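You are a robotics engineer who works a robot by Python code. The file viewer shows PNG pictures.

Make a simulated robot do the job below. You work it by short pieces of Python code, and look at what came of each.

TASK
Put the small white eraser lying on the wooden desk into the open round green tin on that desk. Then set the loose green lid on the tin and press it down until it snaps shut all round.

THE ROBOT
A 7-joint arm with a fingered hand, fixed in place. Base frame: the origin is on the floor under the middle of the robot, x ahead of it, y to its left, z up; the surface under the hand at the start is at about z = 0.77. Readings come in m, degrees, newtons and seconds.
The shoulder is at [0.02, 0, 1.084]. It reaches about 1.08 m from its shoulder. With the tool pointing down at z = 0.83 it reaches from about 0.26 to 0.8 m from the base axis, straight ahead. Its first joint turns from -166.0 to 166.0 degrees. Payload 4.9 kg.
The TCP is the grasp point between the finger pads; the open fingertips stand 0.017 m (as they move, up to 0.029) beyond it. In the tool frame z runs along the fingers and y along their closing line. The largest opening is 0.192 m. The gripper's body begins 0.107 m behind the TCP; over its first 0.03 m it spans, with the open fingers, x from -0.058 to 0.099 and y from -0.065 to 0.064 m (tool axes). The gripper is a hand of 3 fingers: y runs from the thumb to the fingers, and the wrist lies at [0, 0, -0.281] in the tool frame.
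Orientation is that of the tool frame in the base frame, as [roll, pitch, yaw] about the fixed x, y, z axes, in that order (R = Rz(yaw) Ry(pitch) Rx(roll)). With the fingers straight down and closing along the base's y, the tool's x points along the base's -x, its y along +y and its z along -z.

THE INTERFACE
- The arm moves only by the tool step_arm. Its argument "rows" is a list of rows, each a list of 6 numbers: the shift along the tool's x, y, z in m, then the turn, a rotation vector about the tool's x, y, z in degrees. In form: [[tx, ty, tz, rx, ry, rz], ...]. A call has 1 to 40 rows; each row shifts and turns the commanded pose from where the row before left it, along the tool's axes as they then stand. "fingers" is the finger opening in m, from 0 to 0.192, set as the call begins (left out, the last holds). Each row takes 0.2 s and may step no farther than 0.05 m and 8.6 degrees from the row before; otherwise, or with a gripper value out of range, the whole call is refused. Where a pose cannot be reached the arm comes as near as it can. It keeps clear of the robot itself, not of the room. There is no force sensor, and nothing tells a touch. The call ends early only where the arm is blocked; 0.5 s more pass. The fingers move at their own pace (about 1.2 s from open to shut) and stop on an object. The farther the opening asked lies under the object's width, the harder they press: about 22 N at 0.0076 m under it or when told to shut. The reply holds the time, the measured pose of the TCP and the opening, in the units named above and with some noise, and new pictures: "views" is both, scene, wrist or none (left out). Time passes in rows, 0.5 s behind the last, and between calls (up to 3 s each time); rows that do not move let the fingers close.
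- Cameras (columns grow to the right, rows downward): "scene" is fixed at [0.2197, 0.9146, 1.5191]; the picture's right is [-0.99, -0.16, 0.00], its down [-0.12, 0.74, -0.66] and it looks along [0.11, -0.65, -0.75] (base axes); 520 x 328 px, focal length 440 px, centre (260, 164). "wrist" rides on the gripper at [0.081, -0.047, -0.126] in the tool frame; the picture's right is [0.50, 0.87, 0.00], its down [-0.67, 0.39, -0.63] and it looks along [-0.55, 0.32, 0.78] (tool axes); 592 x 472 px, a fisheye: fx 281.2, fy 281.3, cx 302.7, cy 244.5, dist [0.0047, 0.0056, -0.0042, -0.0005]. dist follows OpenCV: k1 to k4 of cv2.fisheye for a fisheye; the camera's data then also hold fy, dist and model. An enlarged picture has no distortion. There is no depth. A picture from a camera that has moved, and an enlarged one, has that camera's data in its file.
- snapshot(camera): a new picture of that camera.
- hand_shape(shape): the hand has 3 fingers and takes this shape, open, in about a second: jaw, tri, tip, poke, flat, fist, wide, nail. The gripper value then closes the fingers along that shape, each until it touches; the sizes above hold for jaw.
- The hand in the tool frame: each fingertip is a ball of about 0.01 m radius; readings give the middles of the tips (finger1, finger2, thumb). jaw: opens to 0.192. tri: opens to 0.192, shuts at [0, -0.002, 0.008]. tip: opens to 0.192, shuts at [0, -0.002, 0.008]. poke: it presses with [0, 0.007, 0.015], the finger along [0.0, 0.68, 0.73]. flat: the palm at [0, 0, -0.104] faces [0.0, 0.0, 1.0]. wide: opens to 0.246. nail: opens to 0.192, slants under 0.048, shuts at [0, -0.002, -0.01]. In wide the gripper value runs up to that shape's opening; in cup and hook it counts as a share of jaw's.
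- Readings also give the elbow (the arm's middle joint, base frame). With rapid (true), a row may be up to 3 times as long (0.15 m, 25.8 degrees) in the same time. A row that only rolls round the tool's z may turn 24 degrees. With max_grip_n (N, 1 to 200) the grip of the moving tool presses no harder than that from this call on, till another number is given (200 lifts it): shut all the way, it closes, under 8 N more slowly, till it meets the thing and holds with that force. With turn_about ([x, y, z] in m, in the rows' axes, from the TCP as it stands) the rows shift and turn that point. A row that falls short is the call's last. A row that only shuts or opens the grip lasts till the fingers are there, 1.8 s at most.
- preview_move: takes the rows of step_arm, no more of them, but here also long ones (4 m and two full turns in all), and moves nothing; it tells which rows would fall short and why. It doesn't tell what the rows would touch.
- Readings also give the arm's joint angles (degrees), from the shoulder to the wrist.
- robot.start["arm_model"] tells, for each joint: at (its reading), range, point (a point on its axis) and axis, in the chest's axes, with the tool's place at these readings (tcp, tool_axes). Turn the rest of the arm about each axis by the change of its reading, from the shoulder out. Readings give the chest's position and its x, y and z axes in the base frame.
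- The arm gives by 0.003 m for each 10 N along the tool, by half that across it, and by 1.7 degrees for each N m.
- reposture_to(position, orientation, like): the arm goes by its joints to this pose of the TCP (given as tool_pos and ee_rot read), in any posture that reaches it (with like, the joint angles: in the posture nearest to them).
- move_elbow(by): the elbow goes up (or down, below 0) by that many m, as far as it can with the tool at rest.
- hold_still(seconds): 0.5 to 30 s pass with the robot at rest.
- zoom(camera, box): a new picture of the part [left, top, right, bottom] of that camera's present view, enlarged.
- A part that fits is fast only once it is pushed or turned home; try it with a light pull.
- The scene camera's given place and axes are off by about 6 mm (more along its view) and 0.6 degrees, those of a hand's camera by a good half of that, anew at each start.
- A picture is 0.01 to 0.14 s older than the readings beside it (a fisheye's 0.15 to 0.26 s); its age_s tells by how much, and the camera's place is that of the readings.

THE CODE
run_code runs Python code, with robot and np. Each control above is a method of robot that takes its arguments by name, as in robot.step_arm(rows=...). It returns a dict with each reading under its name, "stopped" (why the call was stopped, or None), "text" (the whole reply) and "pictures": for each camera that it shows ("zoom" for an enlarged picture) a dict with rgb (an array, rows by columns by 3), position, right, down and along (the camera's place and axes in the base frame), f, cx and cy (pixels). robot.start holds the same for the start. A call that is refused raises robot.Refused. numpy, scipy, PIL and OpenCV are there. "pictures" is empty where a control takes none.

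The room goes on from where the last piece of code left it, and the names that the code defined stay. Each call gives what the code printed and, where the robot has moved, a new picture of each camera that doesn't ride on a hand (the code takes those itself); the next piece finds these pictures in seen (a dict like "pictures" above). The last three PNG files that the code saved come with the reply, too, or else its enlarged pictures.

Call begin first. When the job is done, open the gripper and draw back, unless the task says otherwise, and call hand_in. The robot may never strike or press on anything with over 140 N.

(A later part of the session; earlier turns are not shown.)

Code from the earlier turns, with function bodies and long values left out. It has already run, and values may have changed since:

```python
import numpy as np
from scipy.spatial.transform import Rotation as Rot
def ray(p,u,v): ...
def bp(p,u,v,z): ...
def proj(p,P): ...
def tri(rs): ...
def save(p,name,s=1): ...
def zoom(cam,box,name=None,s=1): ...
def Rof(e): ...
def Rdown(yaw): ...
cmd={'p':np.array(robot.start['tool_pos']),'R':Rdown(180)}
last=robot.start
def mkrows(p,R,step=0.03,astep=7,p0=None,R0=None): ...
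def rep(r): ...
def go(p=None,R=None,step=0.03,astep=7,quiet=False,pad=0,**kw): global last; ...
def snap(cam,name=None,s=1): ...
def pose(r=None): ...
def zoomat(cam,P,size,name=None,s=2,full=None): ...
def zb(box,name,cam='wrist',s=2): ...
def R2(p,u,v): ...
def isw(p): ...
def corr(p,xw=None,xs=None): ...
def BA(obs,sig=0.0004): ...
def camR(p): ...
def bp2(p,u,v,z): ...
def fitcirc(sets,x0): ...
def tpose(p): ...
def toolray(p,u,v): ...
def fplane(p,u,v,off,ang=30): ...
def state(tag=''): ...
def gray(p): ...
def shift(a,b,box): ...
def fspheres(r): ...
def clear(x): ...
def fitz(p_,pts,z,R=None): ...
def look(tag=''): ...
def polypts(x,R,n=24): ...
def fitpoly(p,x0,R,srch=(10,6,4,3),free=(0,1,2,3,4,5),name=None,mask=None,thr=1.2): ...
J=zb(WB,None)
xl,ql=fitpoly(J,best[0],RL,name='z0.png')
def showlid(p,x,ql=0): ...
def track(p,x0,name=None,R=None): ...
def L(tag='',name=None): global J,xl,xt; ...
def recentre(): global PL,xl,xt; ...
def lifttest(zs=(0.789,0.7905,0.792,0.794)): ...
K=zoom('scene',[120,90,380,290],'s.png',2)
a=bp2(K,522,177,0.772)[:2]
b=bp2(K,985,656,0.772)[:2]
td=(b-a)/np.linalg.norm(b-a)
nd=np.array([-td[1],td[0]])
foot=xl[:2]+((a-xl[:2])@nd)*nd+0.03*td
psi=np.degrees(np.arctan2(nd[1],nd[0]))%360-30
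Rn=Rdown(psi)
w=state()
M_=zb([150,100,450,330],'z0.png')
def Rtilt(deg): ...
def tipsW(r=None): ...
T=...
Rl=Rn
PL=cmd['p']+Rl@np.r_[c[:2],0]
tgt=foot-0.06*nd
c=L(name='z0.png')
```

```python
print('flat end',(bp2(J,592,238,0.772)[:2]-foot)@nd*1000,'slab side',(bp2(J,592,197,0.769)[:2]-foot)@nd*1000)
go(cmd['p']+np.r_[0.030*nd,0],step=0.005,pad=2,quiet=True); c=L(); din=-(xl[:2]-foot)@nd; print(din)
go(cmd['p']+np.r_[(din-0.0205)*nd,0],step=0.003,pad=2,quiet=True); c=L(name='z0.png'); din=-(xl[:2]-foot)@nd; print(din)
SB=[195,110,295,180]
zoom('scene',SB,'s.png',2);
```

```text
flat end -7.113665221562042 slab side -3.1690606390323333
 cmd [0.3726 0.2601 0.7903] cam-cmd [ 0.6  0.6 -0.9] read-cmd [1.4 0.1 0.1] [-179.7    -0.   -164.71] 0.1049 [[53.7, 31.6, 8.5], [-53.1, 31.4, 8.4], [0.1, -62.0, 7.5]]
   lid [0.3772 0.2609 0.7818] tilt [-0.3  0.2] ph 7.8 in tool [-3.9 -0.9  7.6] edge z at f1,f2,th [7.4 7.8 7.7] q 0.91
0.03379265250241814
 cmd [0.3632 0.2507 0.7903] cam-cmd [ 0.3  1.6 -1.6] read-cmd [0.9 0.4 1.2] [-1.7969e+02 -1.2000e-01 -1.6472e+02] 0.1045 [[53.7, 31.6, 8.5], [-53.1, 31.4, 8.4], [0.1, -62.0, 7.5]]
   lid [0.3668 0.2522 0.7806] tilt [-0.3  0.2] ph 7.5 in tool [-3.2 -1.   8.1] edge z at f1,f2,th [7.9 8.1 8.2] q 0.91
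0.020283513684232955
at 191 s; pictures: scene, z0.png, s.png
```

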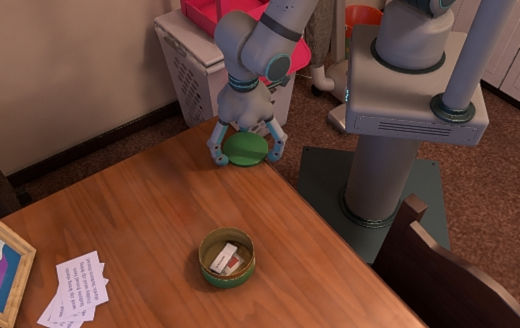

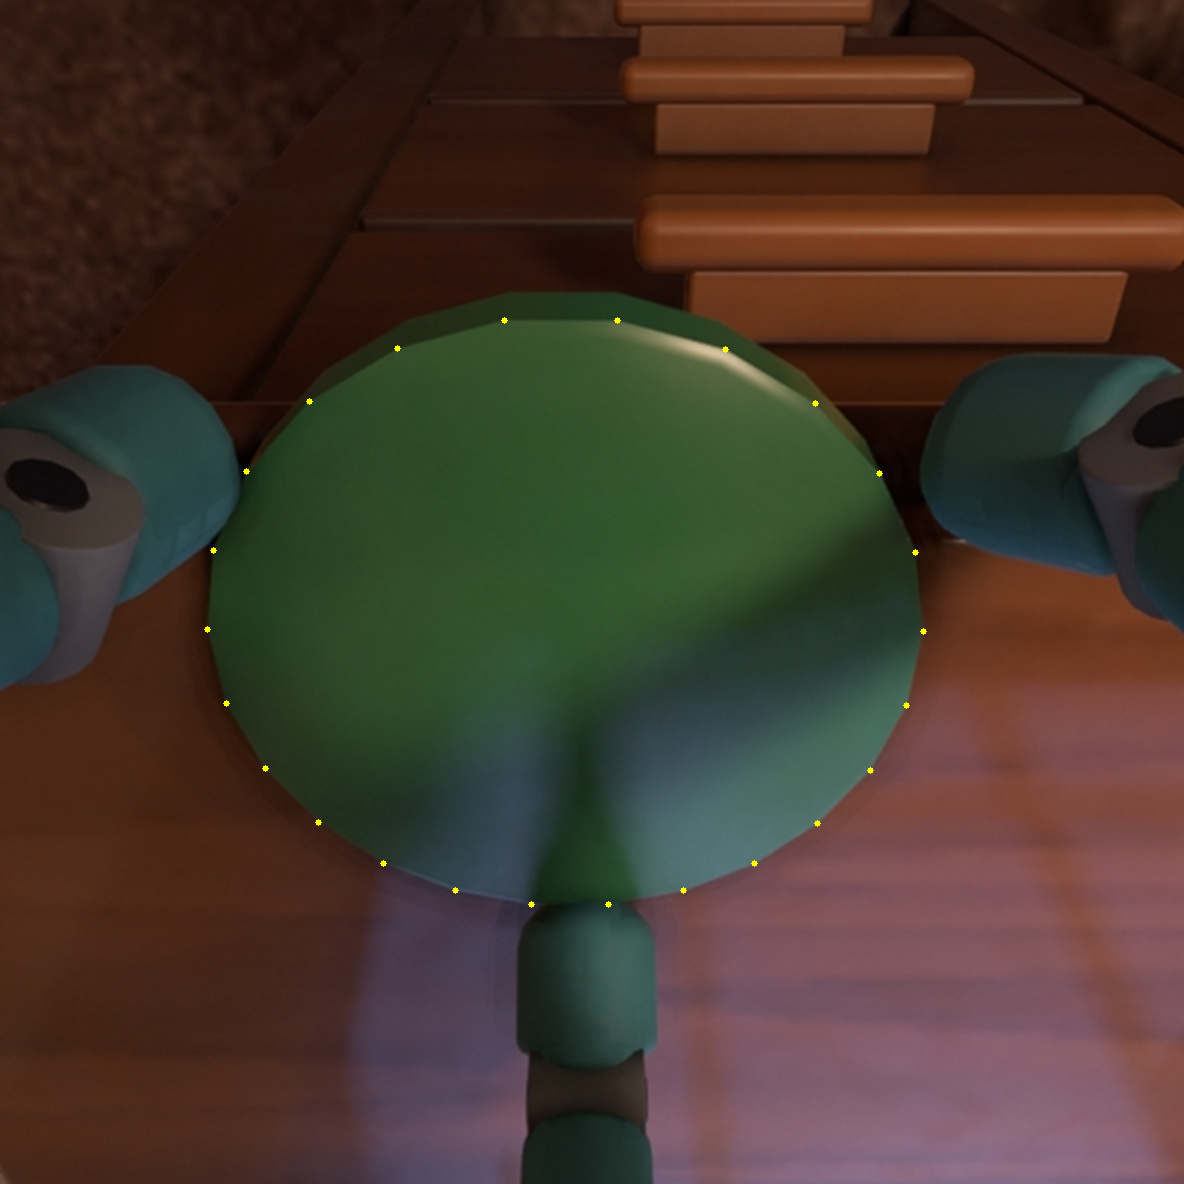

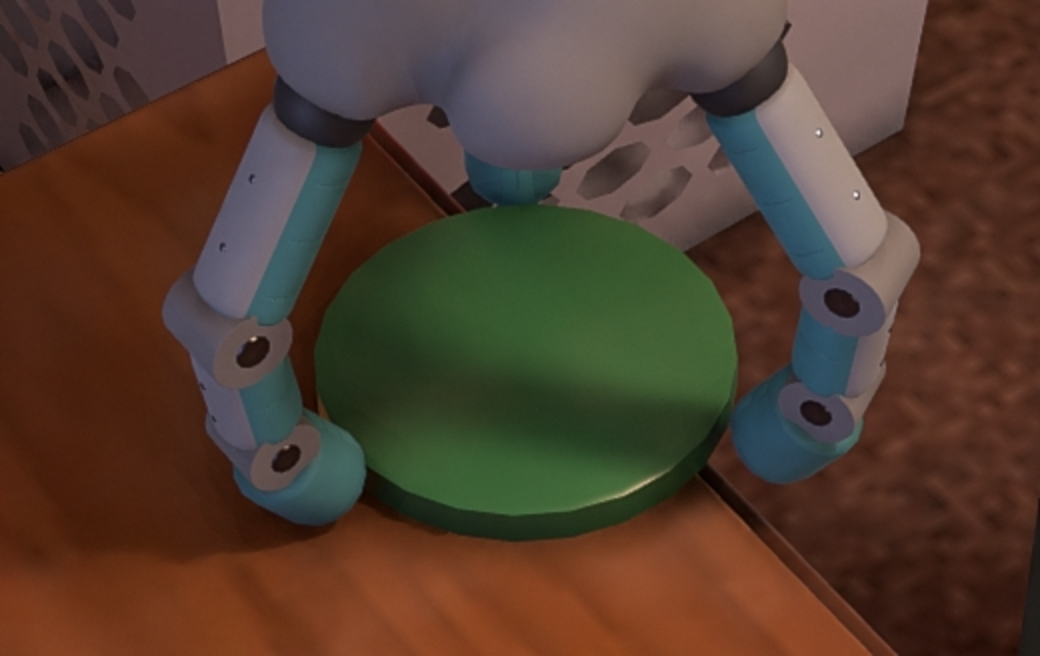

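```python
go(fingers=0.113,pad=3,quiet=True)
Pn=cmd['p']+Rn@np.r_[c[:2],0]+np.r_[0.0005*nd,0]
go([Pn[0],Pn[1],0.7903],pad=1,quiet=True)
go([Pn[0],Pn[1],0.7865],Rtilt(4.3),astep=1.5,pad=2,quiet=True); xt=None; c=L()
def cen_off():
    tp,Rt=tpose(J); m=tp+Rt@[0,0,0.008]; return (xl[:3]-m)[:2]
d=cen_off(); print(d*1000)
Pn=cmd['p'].copy(); Pn[:2]+=d
go([Pn[0],Pn[1],0.7845],pad=2,fingers=0.107,quiet=True); xt=None; c=L(name='z0.png'); print(cen_off()*1000)
zoom('scene',SB,'s.png',2);
```

```text
cmd [0.3662 0.2502 0.7865] cam-cmd [0.6 0.7 1.7] read-cmd [-0.3  0.8 -0.4] [ 177.94    3.44 -164.73] 0.1126 [[56.9, 32.4, 8.3], [-56.5, 32.8, 8.6], [0.1, -66.2, 7.7]]
   lid [0.3678 0.2502 0.7841] tilt [-0.2  0.1] ph 7.5 in tool [-0.5 -1.1  4.1] edge z at f1,f2,th [2.3 7.9 2.1] q 0.93
[ 0.62776282 -1.15333035]
 cmd [0.3669 0.2491 0.7845] cam-cmd [ 0.8 -0.5 -0.1] read-cmd [ 0.8  0.4 -0.1] [ 177.62    3.9  -164.66] 0.1073 [[54.4, 32.0, 7.9], [-55.1, 31.6, 7.9], [0.1, -62.6, 8.8]]
   lid [0.3681 0.2499 0.782 ] tilt [ 0. -0.] ph 8.5 in tool [-0.6  1.   2.5] edge z at f1,f2,th [0.6 6.6 0.4] q 0.95
[-0.03419454  0.82486712]
at 194 s; pictures: scene, z0.png, s.png
```

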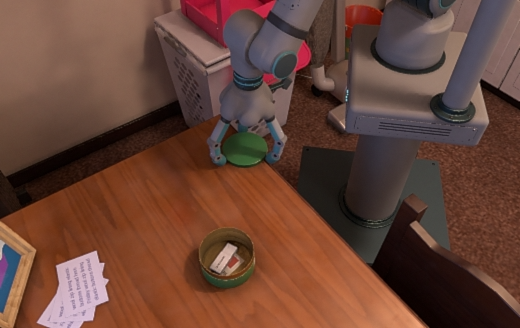

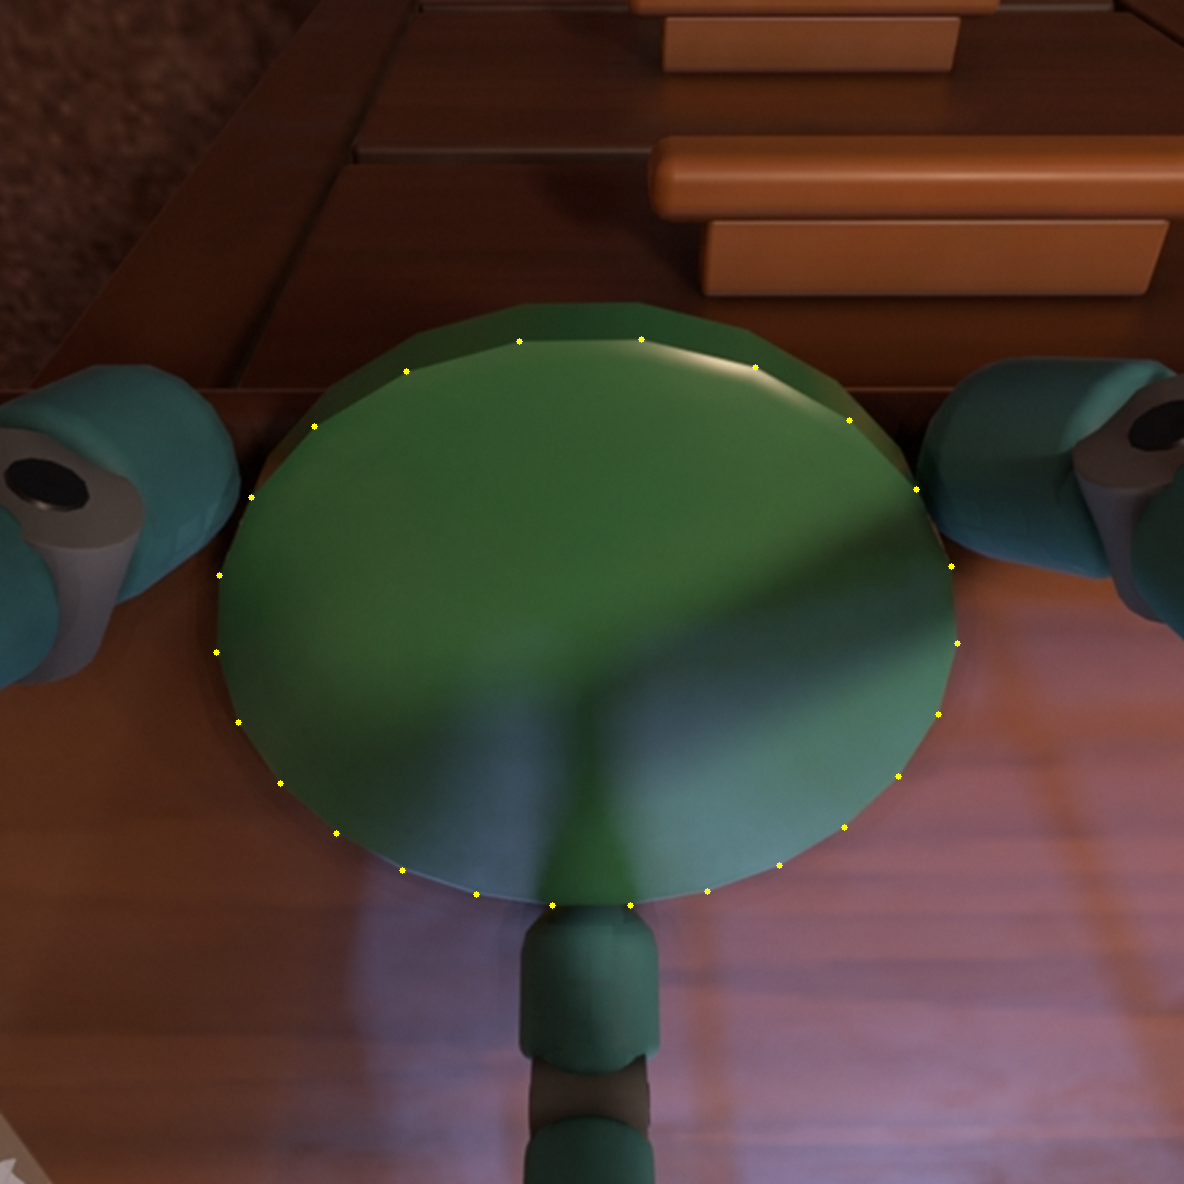

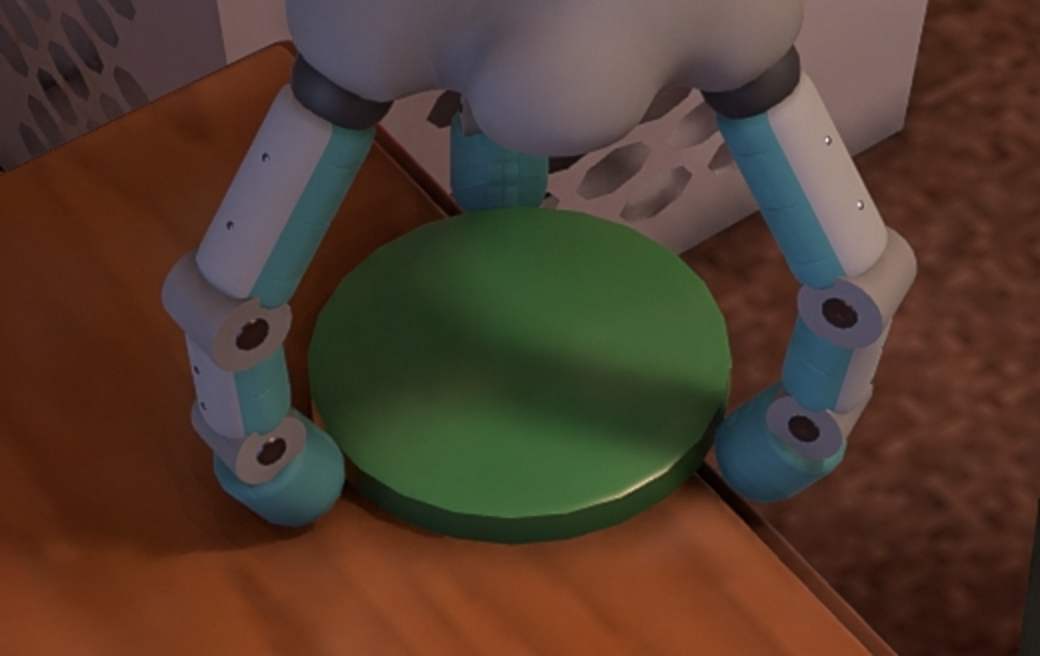

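```python
go([Pn[0],Pn[1],0.7833],fingers=0.0,max_grip_n=4,pad=7,quiet=True); L('grip')
for z in (0.7855,0.787,0.789):
    go([Pn[0],Pn[1],z],pad=2,quiet=True); c=L(name='z0.png')
    if c[2]>0.0045: print('slip'); break
zoom('scene',SB,'s.png',2);
```

```text
grip cmd [0.3669 0.2491 0.7833] cam-cmd [ 1.3 -0.1  0.8] read-cmd [1.2 0.8 0.8] [ 177.6     3.96 -164.7 ] 0.1004 [[50.6, 30.1, 7.4], [-54.8, 32.8, 7.6], [-0.2, -58.2, 7.3]]
   lid [0.3697 0.252  0.7824] tilt [-0.3  0.2] ph 8.8 in tool [-2.2  2.5  1.9] edge z at f1,f2,th [-0.2  6.4 -0.5] q 0.86
 cmd [0.3669 0.2491 0.7855] cam-cmd [ 0.1  0.7 -1.3] read-cmd [ 0.2  0.  -0.3] [ 177.81    3.56 -164.79] 0.1004 [[50.6, 30.1, 7.4], [-54.2, 31.0, 7.0], [-0.2, -59.2, 6.3]]
   lid [0.3685 0.2526 0.7825] tilt [-0.6  0.6] ph 8.7 in tool [-2.1  2.3  1.9] edge z at f1,f2,th [-0.2  6.4 -0.5] q 0.87
 cmd [0.3669 0.2491 0.787 ] cam-cmd [ 0.9  1.3 -1.3] read-cmd [ 1.4  0.1 -1.6] [ 177.75    3.63 -164.7 ] 0.1004 [[50.6, 30.1, 7.4], [-54.2, 31.0, 7.0], [-0.2, -59.2, 6.3]]
   lid [0.3692 0.2532 0.784 ] tilt [-0.6  0.5] ph 9.0 in tool [-2.1  2.3  1.9] edge z at f1,f2,th [-0.2  6.5 -0.5] q 0.9
 cmd [0.3669 0.2491 0.789 ] cam-cmd [ 0.5  1.7 -1.4] read-cmd [ 0.3  0.5 -0.4] [ 177.73    3.59 -164.76] 0.0995 [[51.8, 29.1, 7.8], [-53.0, 30.6, 7.8], [-0.2, -59.2, 6.3]]
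   lid [0.3686 0.2533 0.7854] tilt [-1.   0.3] ph 9.2 in tool [-1.7  2.   2.4] edge z at f1,f2,th [ 0.5  7.  -0.5] q 0.88
at 198 s; pictures: scene, z0.png, s.png
```

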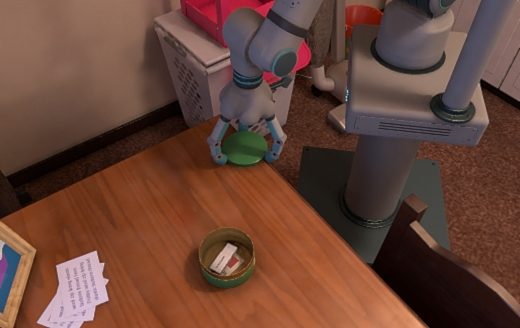

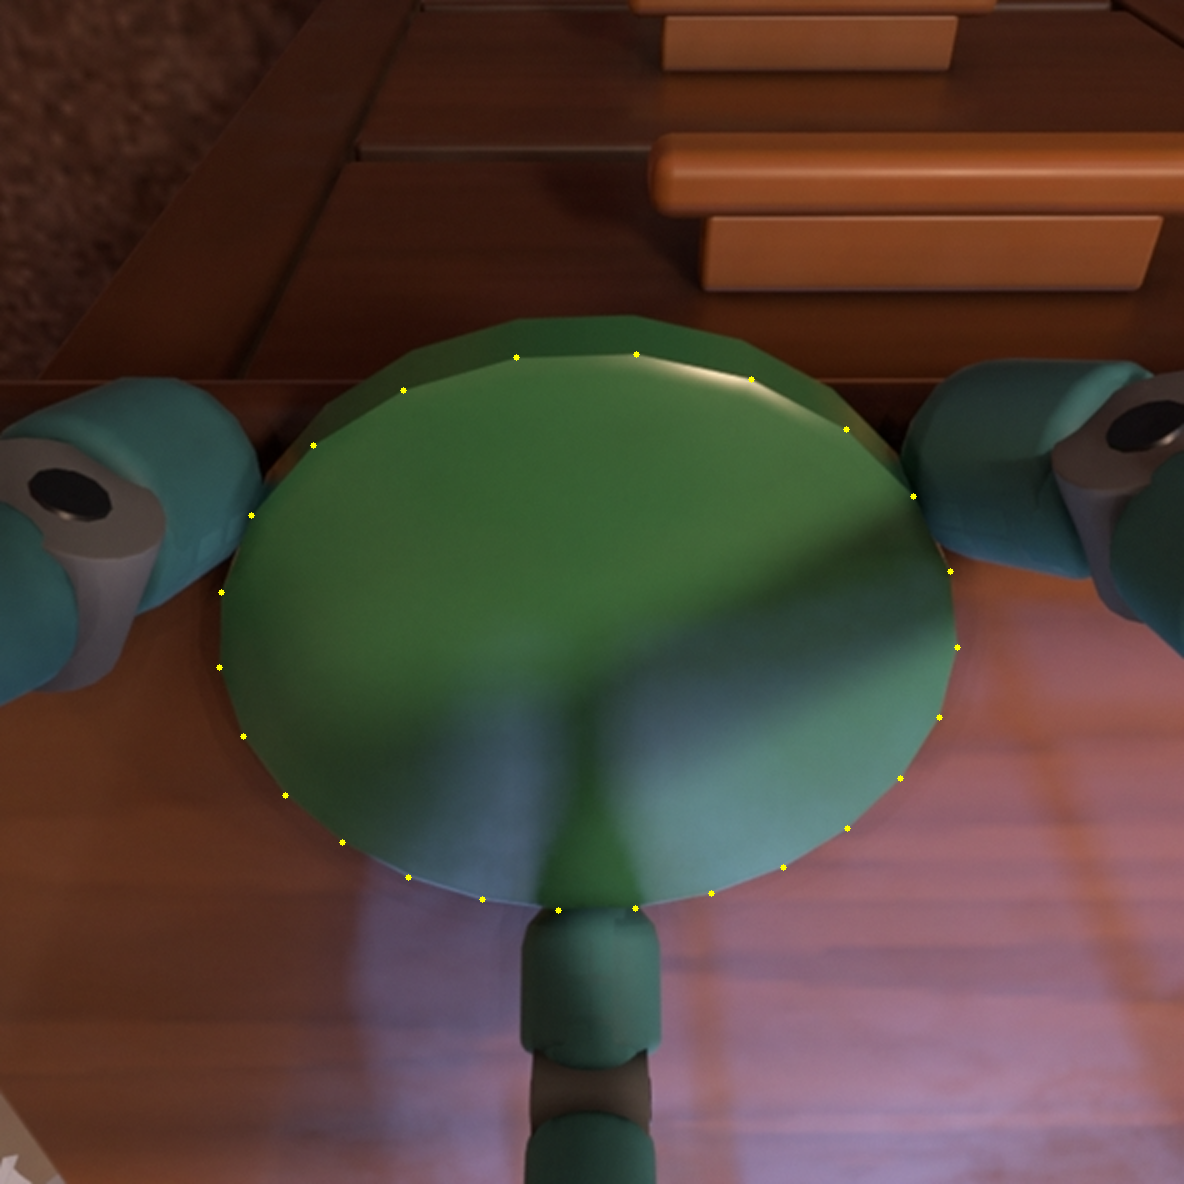

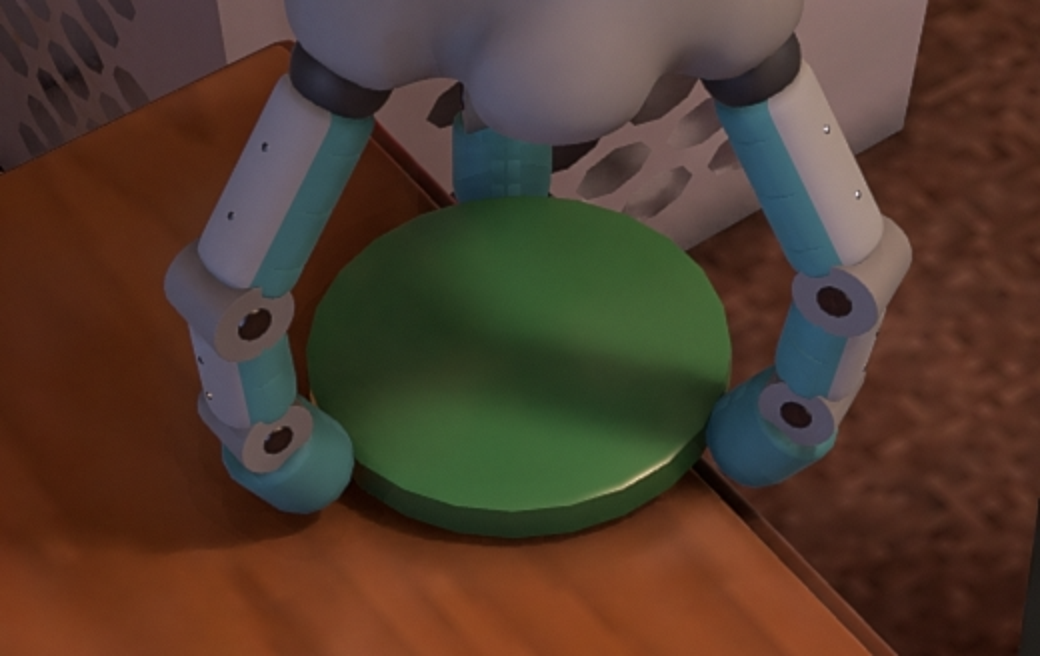

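```python
for i in range(4):
    last=robot.hold_still(seconds=1.5); c=L(name='z0.png')
    if c[2]>0.0042: print('slip'); break
```

```text
cmd [0.3669 0.2491 0.789 ] cam-cmd [ 0.5  1.7 -1.4] read-cmd [ 0.3  0.5 -0.4] [ 177.71    3.61 -164.75] 0.0994 [[51.2, 28.7, 7.3], [-52.1, 31.1, 7.5], [-0.2, -59.2, 6.3]]
   lid [0.3698 0.2537 0.7846] tilt [-2.5  2.9] ph 9.0 in tool [-3.   2.   3.3] edge z at f1,f2,th [-0.5 10.6 -0.2] q 0.88
 cmd [0.3669 0.2491 0.789 ] cam-cmd [ 0.5  1.8 -1.5] read-cmd [ 0.3  0.5 -0.4] [ 177.71    3.6  -164.75] 0.099 [[51.1, 28.8, 8.6], [-52.1, 31.1, 7.5], [-0.2, -59.2, 6.3]]
   lid [0.3696 0.2534 0.7843] tilt [-2.6  2.5] ph 9.1 in tool [-2.7  1.8  3.4] edge z at f1,f2,th [-0.  10.5 -0.3] q 0.87
 cmd [0.3669 0.2491 0.789 ] cam-cmd [ 0.5  1.6 -1.5] read-cmd [ 0.2  0.5 -0.5] [ 177.72    3.59 -164.75] 0.099 [[51.1, 28.8, 8.6], [-52.7, 30.2, 7.0], [-0.2, -59.2, 6.3]]
   lid [0.3696 0.2533 0.7843] tilt [-2.6  2.5] ph 9.2 in tool [-2.7  1.8  3.4] edge z at f1,f2,th [-0.  10.5 -0.3] q 0.86
 cmd [0.3669 0.2491 0.789 ] cam-cmd [ 0.5  1.6 -1.4] read-cmd [ 0.2  0.5 -0.4] [ 177.72    3.59 -164.75] 0.0991 [[51.5, 28.2, 6.7], [-52.7, 30.2, 7.0], [-0.2, -59.2, 6.3]]
   lid [0.3698 0.2533 0.7844] tilt [-2.5  2.5] ph 9.0 in tool [-2.9  1.7  3.5] edge z at f1,f2,th [ 0.  10.5 -0.1] q 0.86
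at 204 s; pictures: scene, z0.png
```

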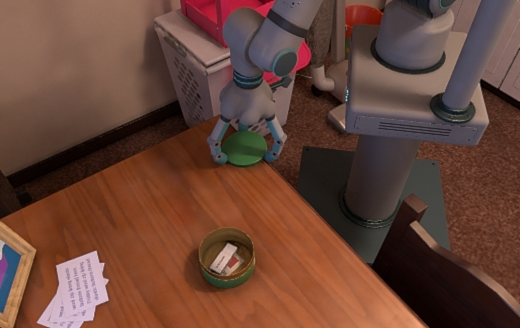

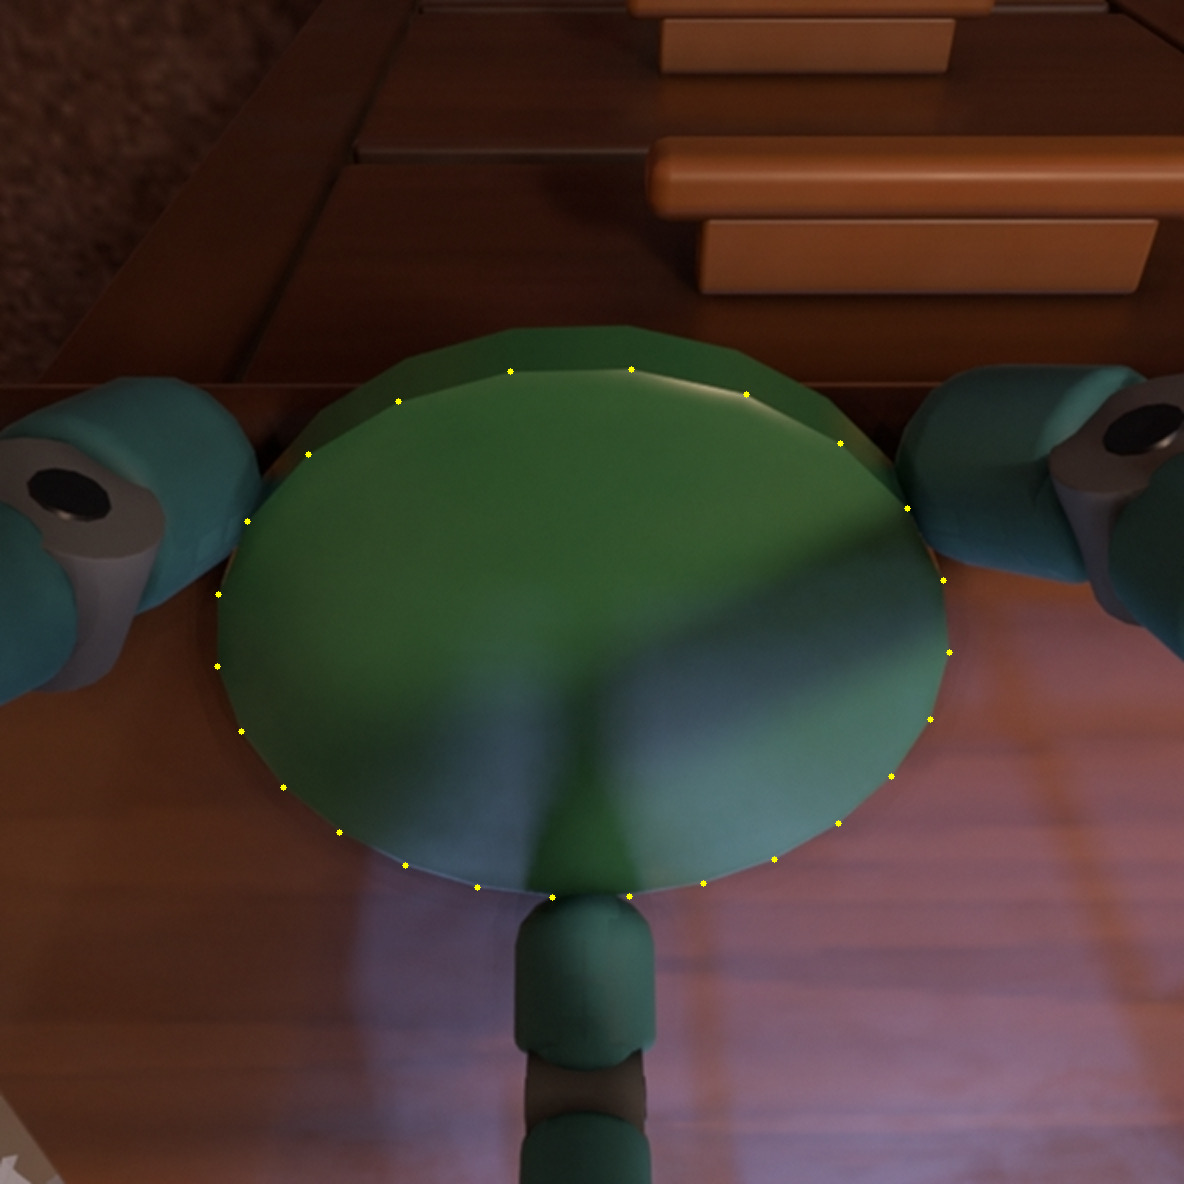

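```python
go([Pn[0],Pn[1],0.7850],step=0.002,pad=1,quiet=True); L('down')
din=-(xl[:2]-foot)@nd; print(din)
go(cmd['p']+np.r_[(din-0.019)*nd,0],step=0.002,pad=2,quiet=True); L('out')
go(fingers=0.111,pad=4,quiet=True); xt=None; L('open'); print(-(xl[:2]-foot)@nd)
d=cen_off(); Pn=cmd['p'].copy(); Pn[:2]+=d+0.0005*nd
go([Pn[0],Pn[1],0.7835],Rtilt(7.3),astep=1.0,pad=2,quiet=True); xt=None; L('tilt')
d=cen_off(); print(d*1000); Pn[:2]+=d
for z in (0.782,0.781):
    go([Pn[0],Pn[1],z],pad=2,quiet=True); xt=None; L('low',name='z0.png'); print(cen_off()*1000)
zoom('scene',SB,'s.png',2);
```

```text
down cmd [0.3669 0.2491 0.785 ] cam-cmd [0.3 0.8 0. ] read-cmd [0.8 0.7 1. ] [ 177.65    3.83 -164.7 ] 0.0994 [[51.5, 28.2, 6.7], [-52.7, 30.2, 7.0], [-0.2, -59.2, 6.3]]
   lid [0.3695 0.2521 0.7825] tilt [-1.4  1.3] ph 9.6 in tool [-2.6  1.4  2.7] edge z at f1,f2,th [-0.1  8.5 -0.3] q 0.88
0.022100351329413175
out cmd [0.3647 0.2469 0.785 ] cam-cmd [1.1 2.6 0. ] read-cmd [0.5 3.1 0.9] [ 177.6     3.95 -164.79] 0.0994 [[51.5, 28.2, 6.7], [-53.2, 30.9, 7.2], [-0.2, -59.2, 6.3]]
   lid [0.3683 0.2519 0.7827] tilt [-1.   1.1] ph 9.4 in tool [-2.8  1.5  2.6] edge z at f1,f2,th [-0.1  8.1 -0.2] q 0.9
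open cmd [0.3647 0.2469 0.785 ] cam-cmd [ 0.7  1.1 -0.1] read-cmd [ 0.6  0.7 -0.5] [ 177.74    3.63 -164.73] 0.1108 [[56.1, 31.7, 7.1], [-57.3, 33.6, 8.0], [0.6, -65.1, 7.9]]
   lid [0.3675 0.2497 0.7827] tilt [-0.2  0.1] ph 9.2 in tool [-2.4  1.1  2.4] edge z at f1,f2,th [0.5 6.4 0.3] q 0.92
0.019039675102030244
tilt cmd [0.3661 0.2479 0.7835] cam-cmd [ 1.   1.2 -0.7] read-cmd [-0.2  1.8  0.1] [ 176.5     6.05 -164.76] 0.1112 [[57.4, 32.5, 8.2], [-57.3, 33.6, 8.0], [0.6, -65.1, 7.9]]
   lid [0.3686 0.2502 0.7812] tilt [-0.2  0.2] ph 9.3 in tool [-1.6  0.6  1.8] edge z at f1,f2,th [-1.5  8.3 -1.4] q 0.83
[0.82736034 0.48452927]
low cmd [0.3669 0.2484 0.782 ] cam-cmd [ 0.7  1.4 -0.4] read-cmd [-0.1 -0.3 -1.2] [ 176.57    6.13 -164.78] 0.1115 [[58.1, 32.1, 8.7], [-57.3, 33.6, 8.0], [0.6, -65.1, 7.9]]
   lid [0.3681 0.2512 0.7822] tilt [-0.2  0.1] ph 9.2 in tool [-0.9  1.3 -0.3] edge z at f1,f2,th [-3.6  6.1 -3.5] q 0.85
[-0.19502769  0.74056537]
low cmd [0.3669 0.2484 0.781 ] cam-cmd [0.7 1.8 0.2] read-cmd [-0.1  0.  -0.7] [ 176.63    6.08 -164.74] 0.1118 [[58.1, 32.1, 8.7], [-57.3, 33.6, 8.0], [-0.9, -65.5, 8.4]]
   lid [0.368  0.2513 0.7822] tilt [-0.2  0. ] ph 9.3 in tool [-0.9  1.  -0.8] edge z at f1,f2,th [-4.   5.5 -4. ] q 0.86
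[-0.20550823  0.46300251]
at 210 s; pictures: scene, z0.png, s.png
```

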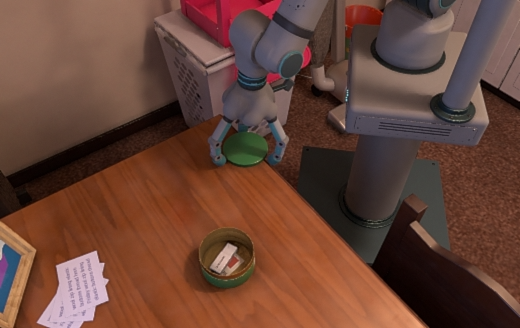

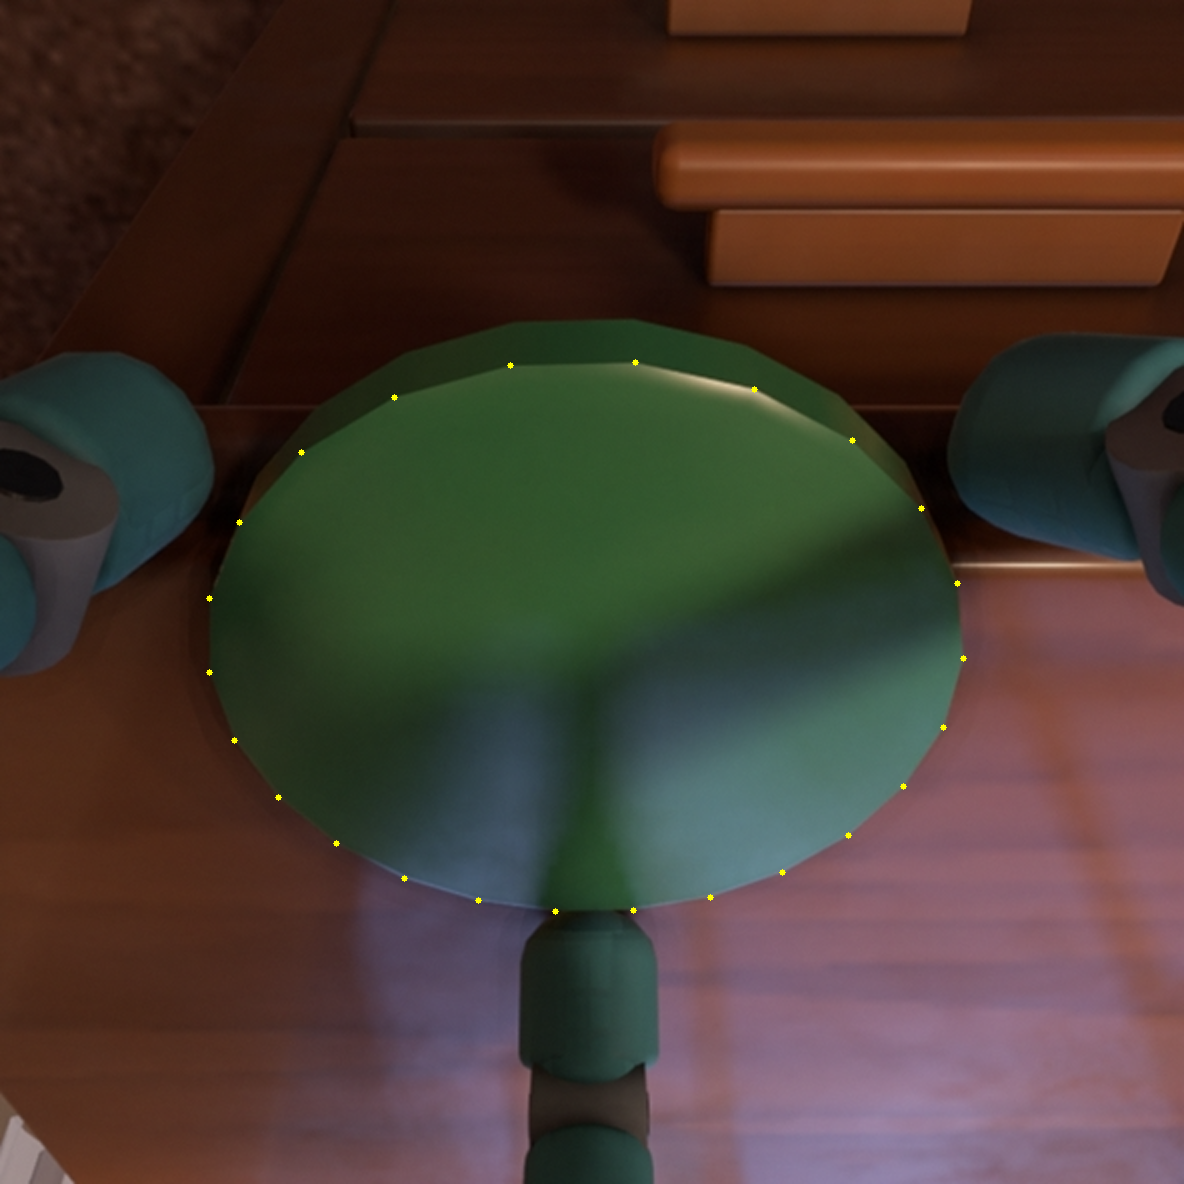

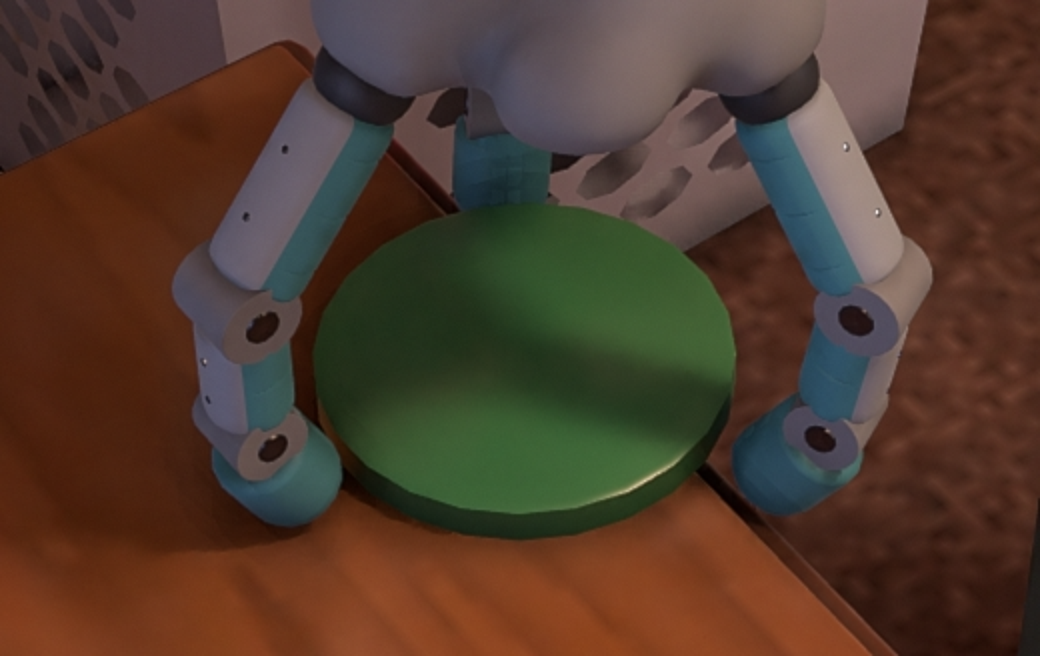

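```python
go([Pn[0],Pn[1],0.7808],fingers=0.0,max_grip_n=4,pad=9,quiet=True); xt=None; L('grip')
for z in (0.783,0.7855):
    go([Pn[0],Pn[1],z],pad=1,quiet=True); c=L(name='z0.png')
for i in range(4):
    last=robot.hold_still(seconds=1.5); c=L(name='z0.png')
    if c[2]>0.001: print('slip'); break
zoom('scene',SB,'s.png',2);
```

```text
grip cmd [0.3669 0.2484 0.7808] cam-cmd [ 0.7 -0.3  1.5] read-cmd [-0.1 -0.5  0. ] [ 176.67    6.14 -165.05] 0.1053 [[55.9, 29.6, 8.0], [-48.8, 28.8, 6.8], [0.0, -63.5, 8.0]]
   lid [0.3648 0.2465 0.7829] tilt [-0.2  0.1] ph 8.6 in tool [ 3.  -0.7 -1. ] edge z at f1,f2,th [-4.4  5.5 -4.2] q 0.9
 cmd [0.3669 0.2484 0.783 ] cam-cmd [ 1.1 -0.6 -1.4] read-cmd [-0.2 -2.5 -1.3] [ 176.56    5.96 -164.94] 0.1033 [[55.9, 29.6, 8.0], [-49.4, 27.8, 6.6], [-0.4, -62.4, 7.7]]
   lid [0.3651 0.2461 0.782 ] tilt [-0.1  0.5] ph 8.9 in tool [ 3.1 -0.8 -0.8] edge z at f1,f2,th [-4.3  5.8 -3.8] q 0.9
 cmd [0.3669 0.2484 0.7855] cam-cmd [ 1.1  1.  -0.2] read-cmd [0.7 0.7 0.1] [ 176.54    6.06 -164.77] 0.1028 [[54.2, 30.7, 8.2], [-50.1, 29.3, 7.0], [0.8, -62.2, 7.7]]
   lid [0.3658 0.2487 0.786 ] tilt [-0.7  1.2] ph 8.5 in tool [ 2.2  0.1 -1. ] edge z at f1,f2,th [-5.   6.5 -4.5] q 0.82
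 cmd [0.3669 0.2484 0.7855] cam-cmd [ 1.   0.7 -0.4] read-cmd [ 0.5  0.4 -0.1] [ 176.53    6.02 -164.8 ] 0.1019 [[55.1, 30.1, 7.5], [-48.3, 28.6, 8.2], [0.8, -62.2, 7.7]]
   lid [0.3648 0.2485 0.7853] tilt [-1.2  0.6] ph 9.3 in tool [ 3.   0.3 -0.5] edge z at f1,f2,th [-3.8  7.  -4.5] q 0.86
 cmd [0.3669 0.2484 0.7855] cam-cmd [ 0.9  0.7 -0.5] read-cmd [ 0.5  0.4 -0.1] [ 176.54    6.03 -164.79] 0.1018 [[54.1, 29.7, 6.9], [-48.3, 28.6, 8.2], [0.8, -62.2, 7.7]]
   lid [0.3655 0.2487 0.7851] tilt [-1.6  1.4] ph 8.5 in tool [ 2.3  0.2 -0.3] edge z at f1,f2,th [-4.4  7.9 -4.5] q 0.88
 cmd [0.3669 0.2484 0.7855] cam-cmd [ 1.   0.7 -0.4] read-cmd [ 0.5  0.4 -0.1] [ 176.53    6.01 -164.8 ] 0.1019 [[55.0, 29.9, 8.6], [-48.3, 28.6, 8.2], [0.8, -62.2, 7.7]]
   lid [0.3653 0.2485 0.7851] tilt [-1.7  1.1] ph 9.0 in tool [ 2.6  0.1 -0.3] edge z at f1,f2,th [-4.   7.8 -4.6] q 0.85
 cmd [0.3669 0.2484 0.7855] cam-cmd [ 0.9  0.7 -0.4] read-cmd [ 0.5  0.4 -0.1] [ 176.53    6.01 -164.8 ] 0.1019 [[55.0, 29.9, 8.6], [-48.3, 28.6, 8.2], [0.8, -62.2, 7.7]]
   lid [0.3652 0.2485 0.7851] tilt [-1.7  1.1] ph 9.0 in tool [ 2.6  0.1 -0.2] edge z at f1,f2,th [-4.   7.8 -4.6] q 0.85
at 220 s; pictures: scene, z0.png, s.png
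```

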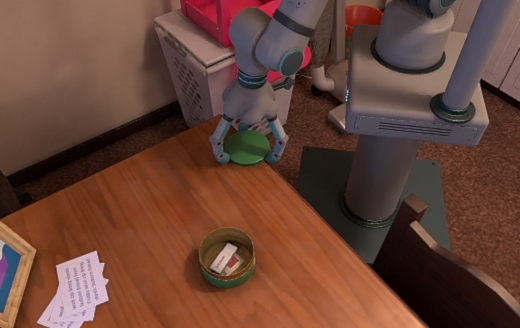

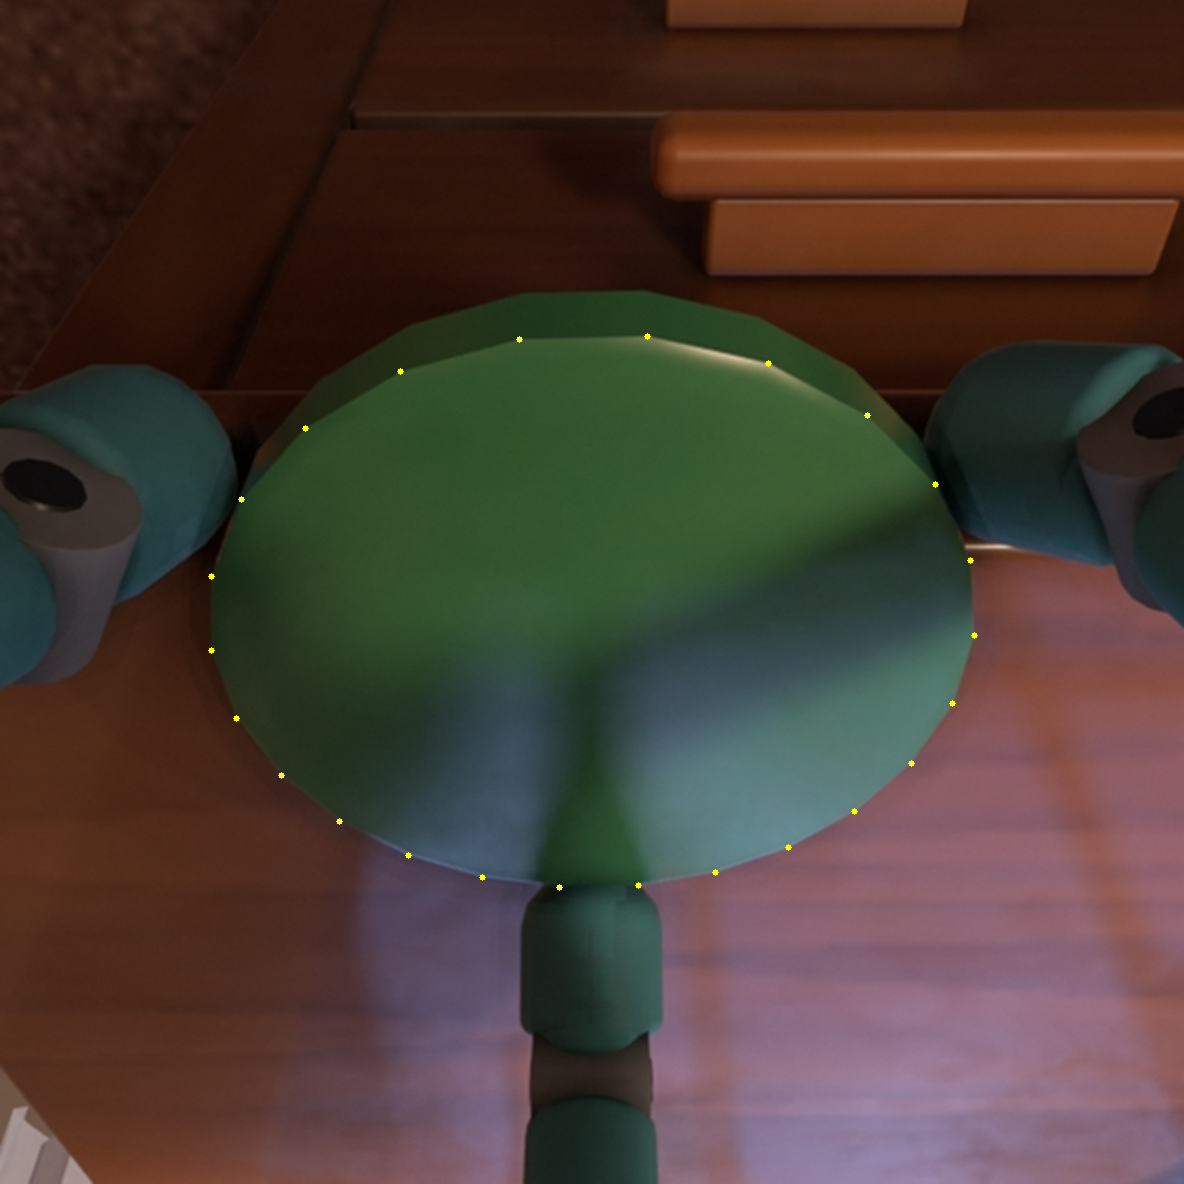

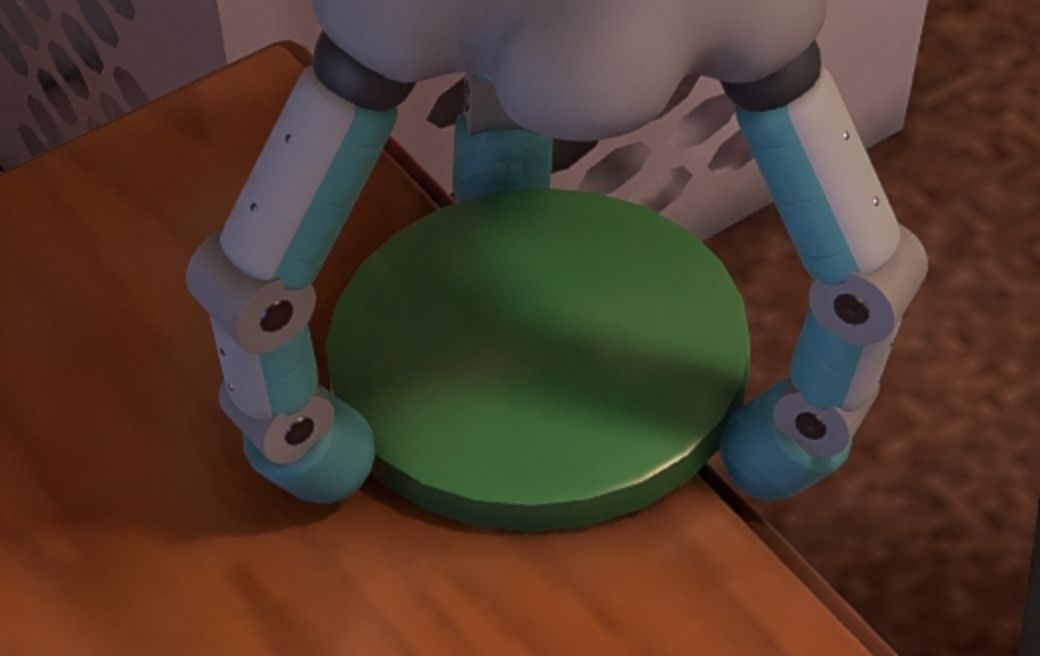

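```python
go(fingers=0.106,pad=3,quiet=True); xt=None; xl[2:5]=[0.7825,0,0]; L('open'); print(-(xl[:2]-foot)@nd)
d=cen_off(); print(d*1000); Pn[:2]+=d
go([Pn[0],Pn[1],0.7825],Rtilt(6.5),astep=1.0,pad=2,quiet=True); xt=None; L('low')
go([Pn[0],Pn[1],0.7812],pad=1,quiet=True); xt=None; L('low')
go(fingers=0.1005,max_grip_n=200,pad=5,quiet=True); xt=None; L('grip'); print(-(xl[:2]-foot)@nd)
for z in (0.784,0.787):
    go([Pn[0],Pn[1],z],pad=1,quiet=True); c=L(name='z0.png')
for i in range(4):
    last=robot.hold_still(seconds=1.5); c=L(name='z0.png')
    if c[2]>0.002: print('slip'); break
zoom('scene',SB,'s.png',2);
```

```text
open cmd [0.3669 0.2484 0.7855] cam-cmd [ 0.9  0.7 -0.4] read-cmd [0.5 0.4 0. ] [ 176.53    6.   -164.79] 0.1054 [[57.5, 31.8, 8.0], [-50.0, 29.6, 7.8], [0.1, -61.9, 8.2]]
   lid [0.3656 0.2486 0.7821] tilt [-0.3  0.2] ph 8.9 in tool [2.6 0.  2.8] edge z at f1,f2,th [-0.5  9.3 -0.5] q 0.84
0.01685745934895988
[-2.92331964 -1.12131521]
low cmd [0.364  0.2472 0.7825] cam-cmd [ 0.7 -0.3  0.4] read-cmd [ 1.5  0.1 -0.5] [ 176.72    5.67 -164.83] 0.1048 [[55.9, 31.8, 8.1], [-50.0, 29.6, 7.8], [0.1, -61.9, 8.2]]
   lid [0.3624 0.247  0.7822] tilt [-0.1  0.1] ph 8.0 in tool [2.2 0.6 0.5] edge z at f1,f2,th [-2.6  6.5 -2.5] q 0.85
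low cmd [0.364  0.2472 0.7812] cam-cmd [1.4 1.1 1.7] read-cmd [1.9 0.4 0.4] [ 176.78    5.78 -164.78] 0.1046 [[56.3, 29.7, 8.0], [-50.0, 29.6, 7.8], [0.1, -61.9, 8.2]]
   lid [0.3626 0.2481 0.7827] tilt [-0.2  0.1] ph 8.2 in tool [ 2.7  0.5 -0. ] edge z at f1,f2,th [-3.1  6.1 -3.1] q 0.85
grip cmd [0.364  0.2472 0.7812] cam-cmd [1.2 0.8 1.7] read-cmd [1.7 0.2 0.4] [ 176.77    5.84 -164.78] 0.1022 [[53.5, 30.3, 8.6], [-48.8, 29.0, 7.8], [-0.9, -62.1, 7.9]]
   lid [0.363  0.2478 0.7827] tilt [-0.3  0.2] ph 7.7 in tool [2.1 0.3 0. ] edge z at f1,f2,th [-3.2  6.3 -3.1] q 0.85
0.014517845645527709
 cmd [0.364  0.2472 0.784 ] cam-cmd [-0.2  1.7 -0.8] read-cmd [ 0.7  0.4 -2.3] [ 176.69    5.71 -164.76] 0.1022 [[53.5, 30.3, 8.6], [-48.8, 29.0, 7.8], [-0.9, -62.1, 7.9]]
   lid [0.3617 0.2487 0.783 ] tilt [-0.3  0.7] ph 8.1 in tool [ 2.   0.3 -0.1] edge z at f1,f2,th [-3.5  6.5 -3.1] q 0.88
 cmd [0.364  0.2472 0.787 ] cam-cmd [1.5 1.4 0.4] read-cmd [ 2.4  0.9 -1.4] [ 176.8     5.66 -164.81] 0.1021 [[53.5, 30.3, 8.6], [-48.8, 29.0, 7.8], [-0.9, -62.1, 7.9]]
   lid [0.3637 0.2485 0.787 ] tilt [-0.7  1. ] ph 7.9 in tool [1.8 0.3 0.2] edge z at f1,f2,th [-3.5  7.2 -3. ] q 0.87
 cmd [0.364  0.2472 0.787 ] cam-cmd [1.4 1.4 0.2] read-cmd [ 2.2  0.8 -1.6] [ 176.82    5.64 -164.8 ] 0.1015 [[54.8, 29.5, 7.5], [-48.6, 29.4, 8.2], [-0.9, -62.1, 7.9]]
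   lid [0.3635 0.2485 0.7866] tilt [-1.2  1.3] ph 8.0 in tool [1.9 0.3 0.5] edge z at f1,f2,th [-3.4  7.9 -3.1] q 0.85
 cmd [0.364  0.2472 0.787 ] cam-cmd [1.5 1.4 0.2] read-cmd [ 2.3  0.8 -1.6] [ 176.81    5.64 -164.81] 0.1017 [[55.2, 28.1, 8.2], [-47.6, 29.4, 7.8], [-0.9, -62.1, 7.9]]
   lid [0.3635 0.2485 0.7866] tilt [-1.1  1.2] ph 8.2 in tool [2.  0.3 0.5] edge z at f1,f2,th [-3.3  7.8 -3.1] q 0.86
 cmd [0.364  0.2472 0.787 ] cam-cmd [1.4 1.4 0.1] read-cmd [ 2.3  0.8 -1.6] [ 176.82    5.64 -164.8 ] 0.1017 [[55.2, 28.1, 8.2], [-48.8, 28.6, 8.8], [-0.9, -62.1, 7.9]]
   lid [0.3634 0.2483 0.7865] tilt [-1.1  1.2] ph 8.0 in tool [2.  0.2 0.5] edge z at f1,f2,th [-3.3  7.7 -3. ] q 0.86
 cmd [0.364  0.2472 0.787 ] cam-cmd [1.5 1.4 0.2] read-cmd [ 2.3  0.8 -1.6] [ 176.81    5.64 -164.81] 0.1017 [[55.2, 28.1, 8.2], [-48.8, 28.6, 8.8], [-0.9, -62.1, 7.9]]
   lid [0.3635 0.2483 0.7866] tilt [-1.1  1.2] ph 8.0 in tool [2.  0.2 0.5] edge z at f1,f2,th [-3.3  7.8 -3.1] q 0.85
at 231 s; pictures: scene, z0.png, s.png
```

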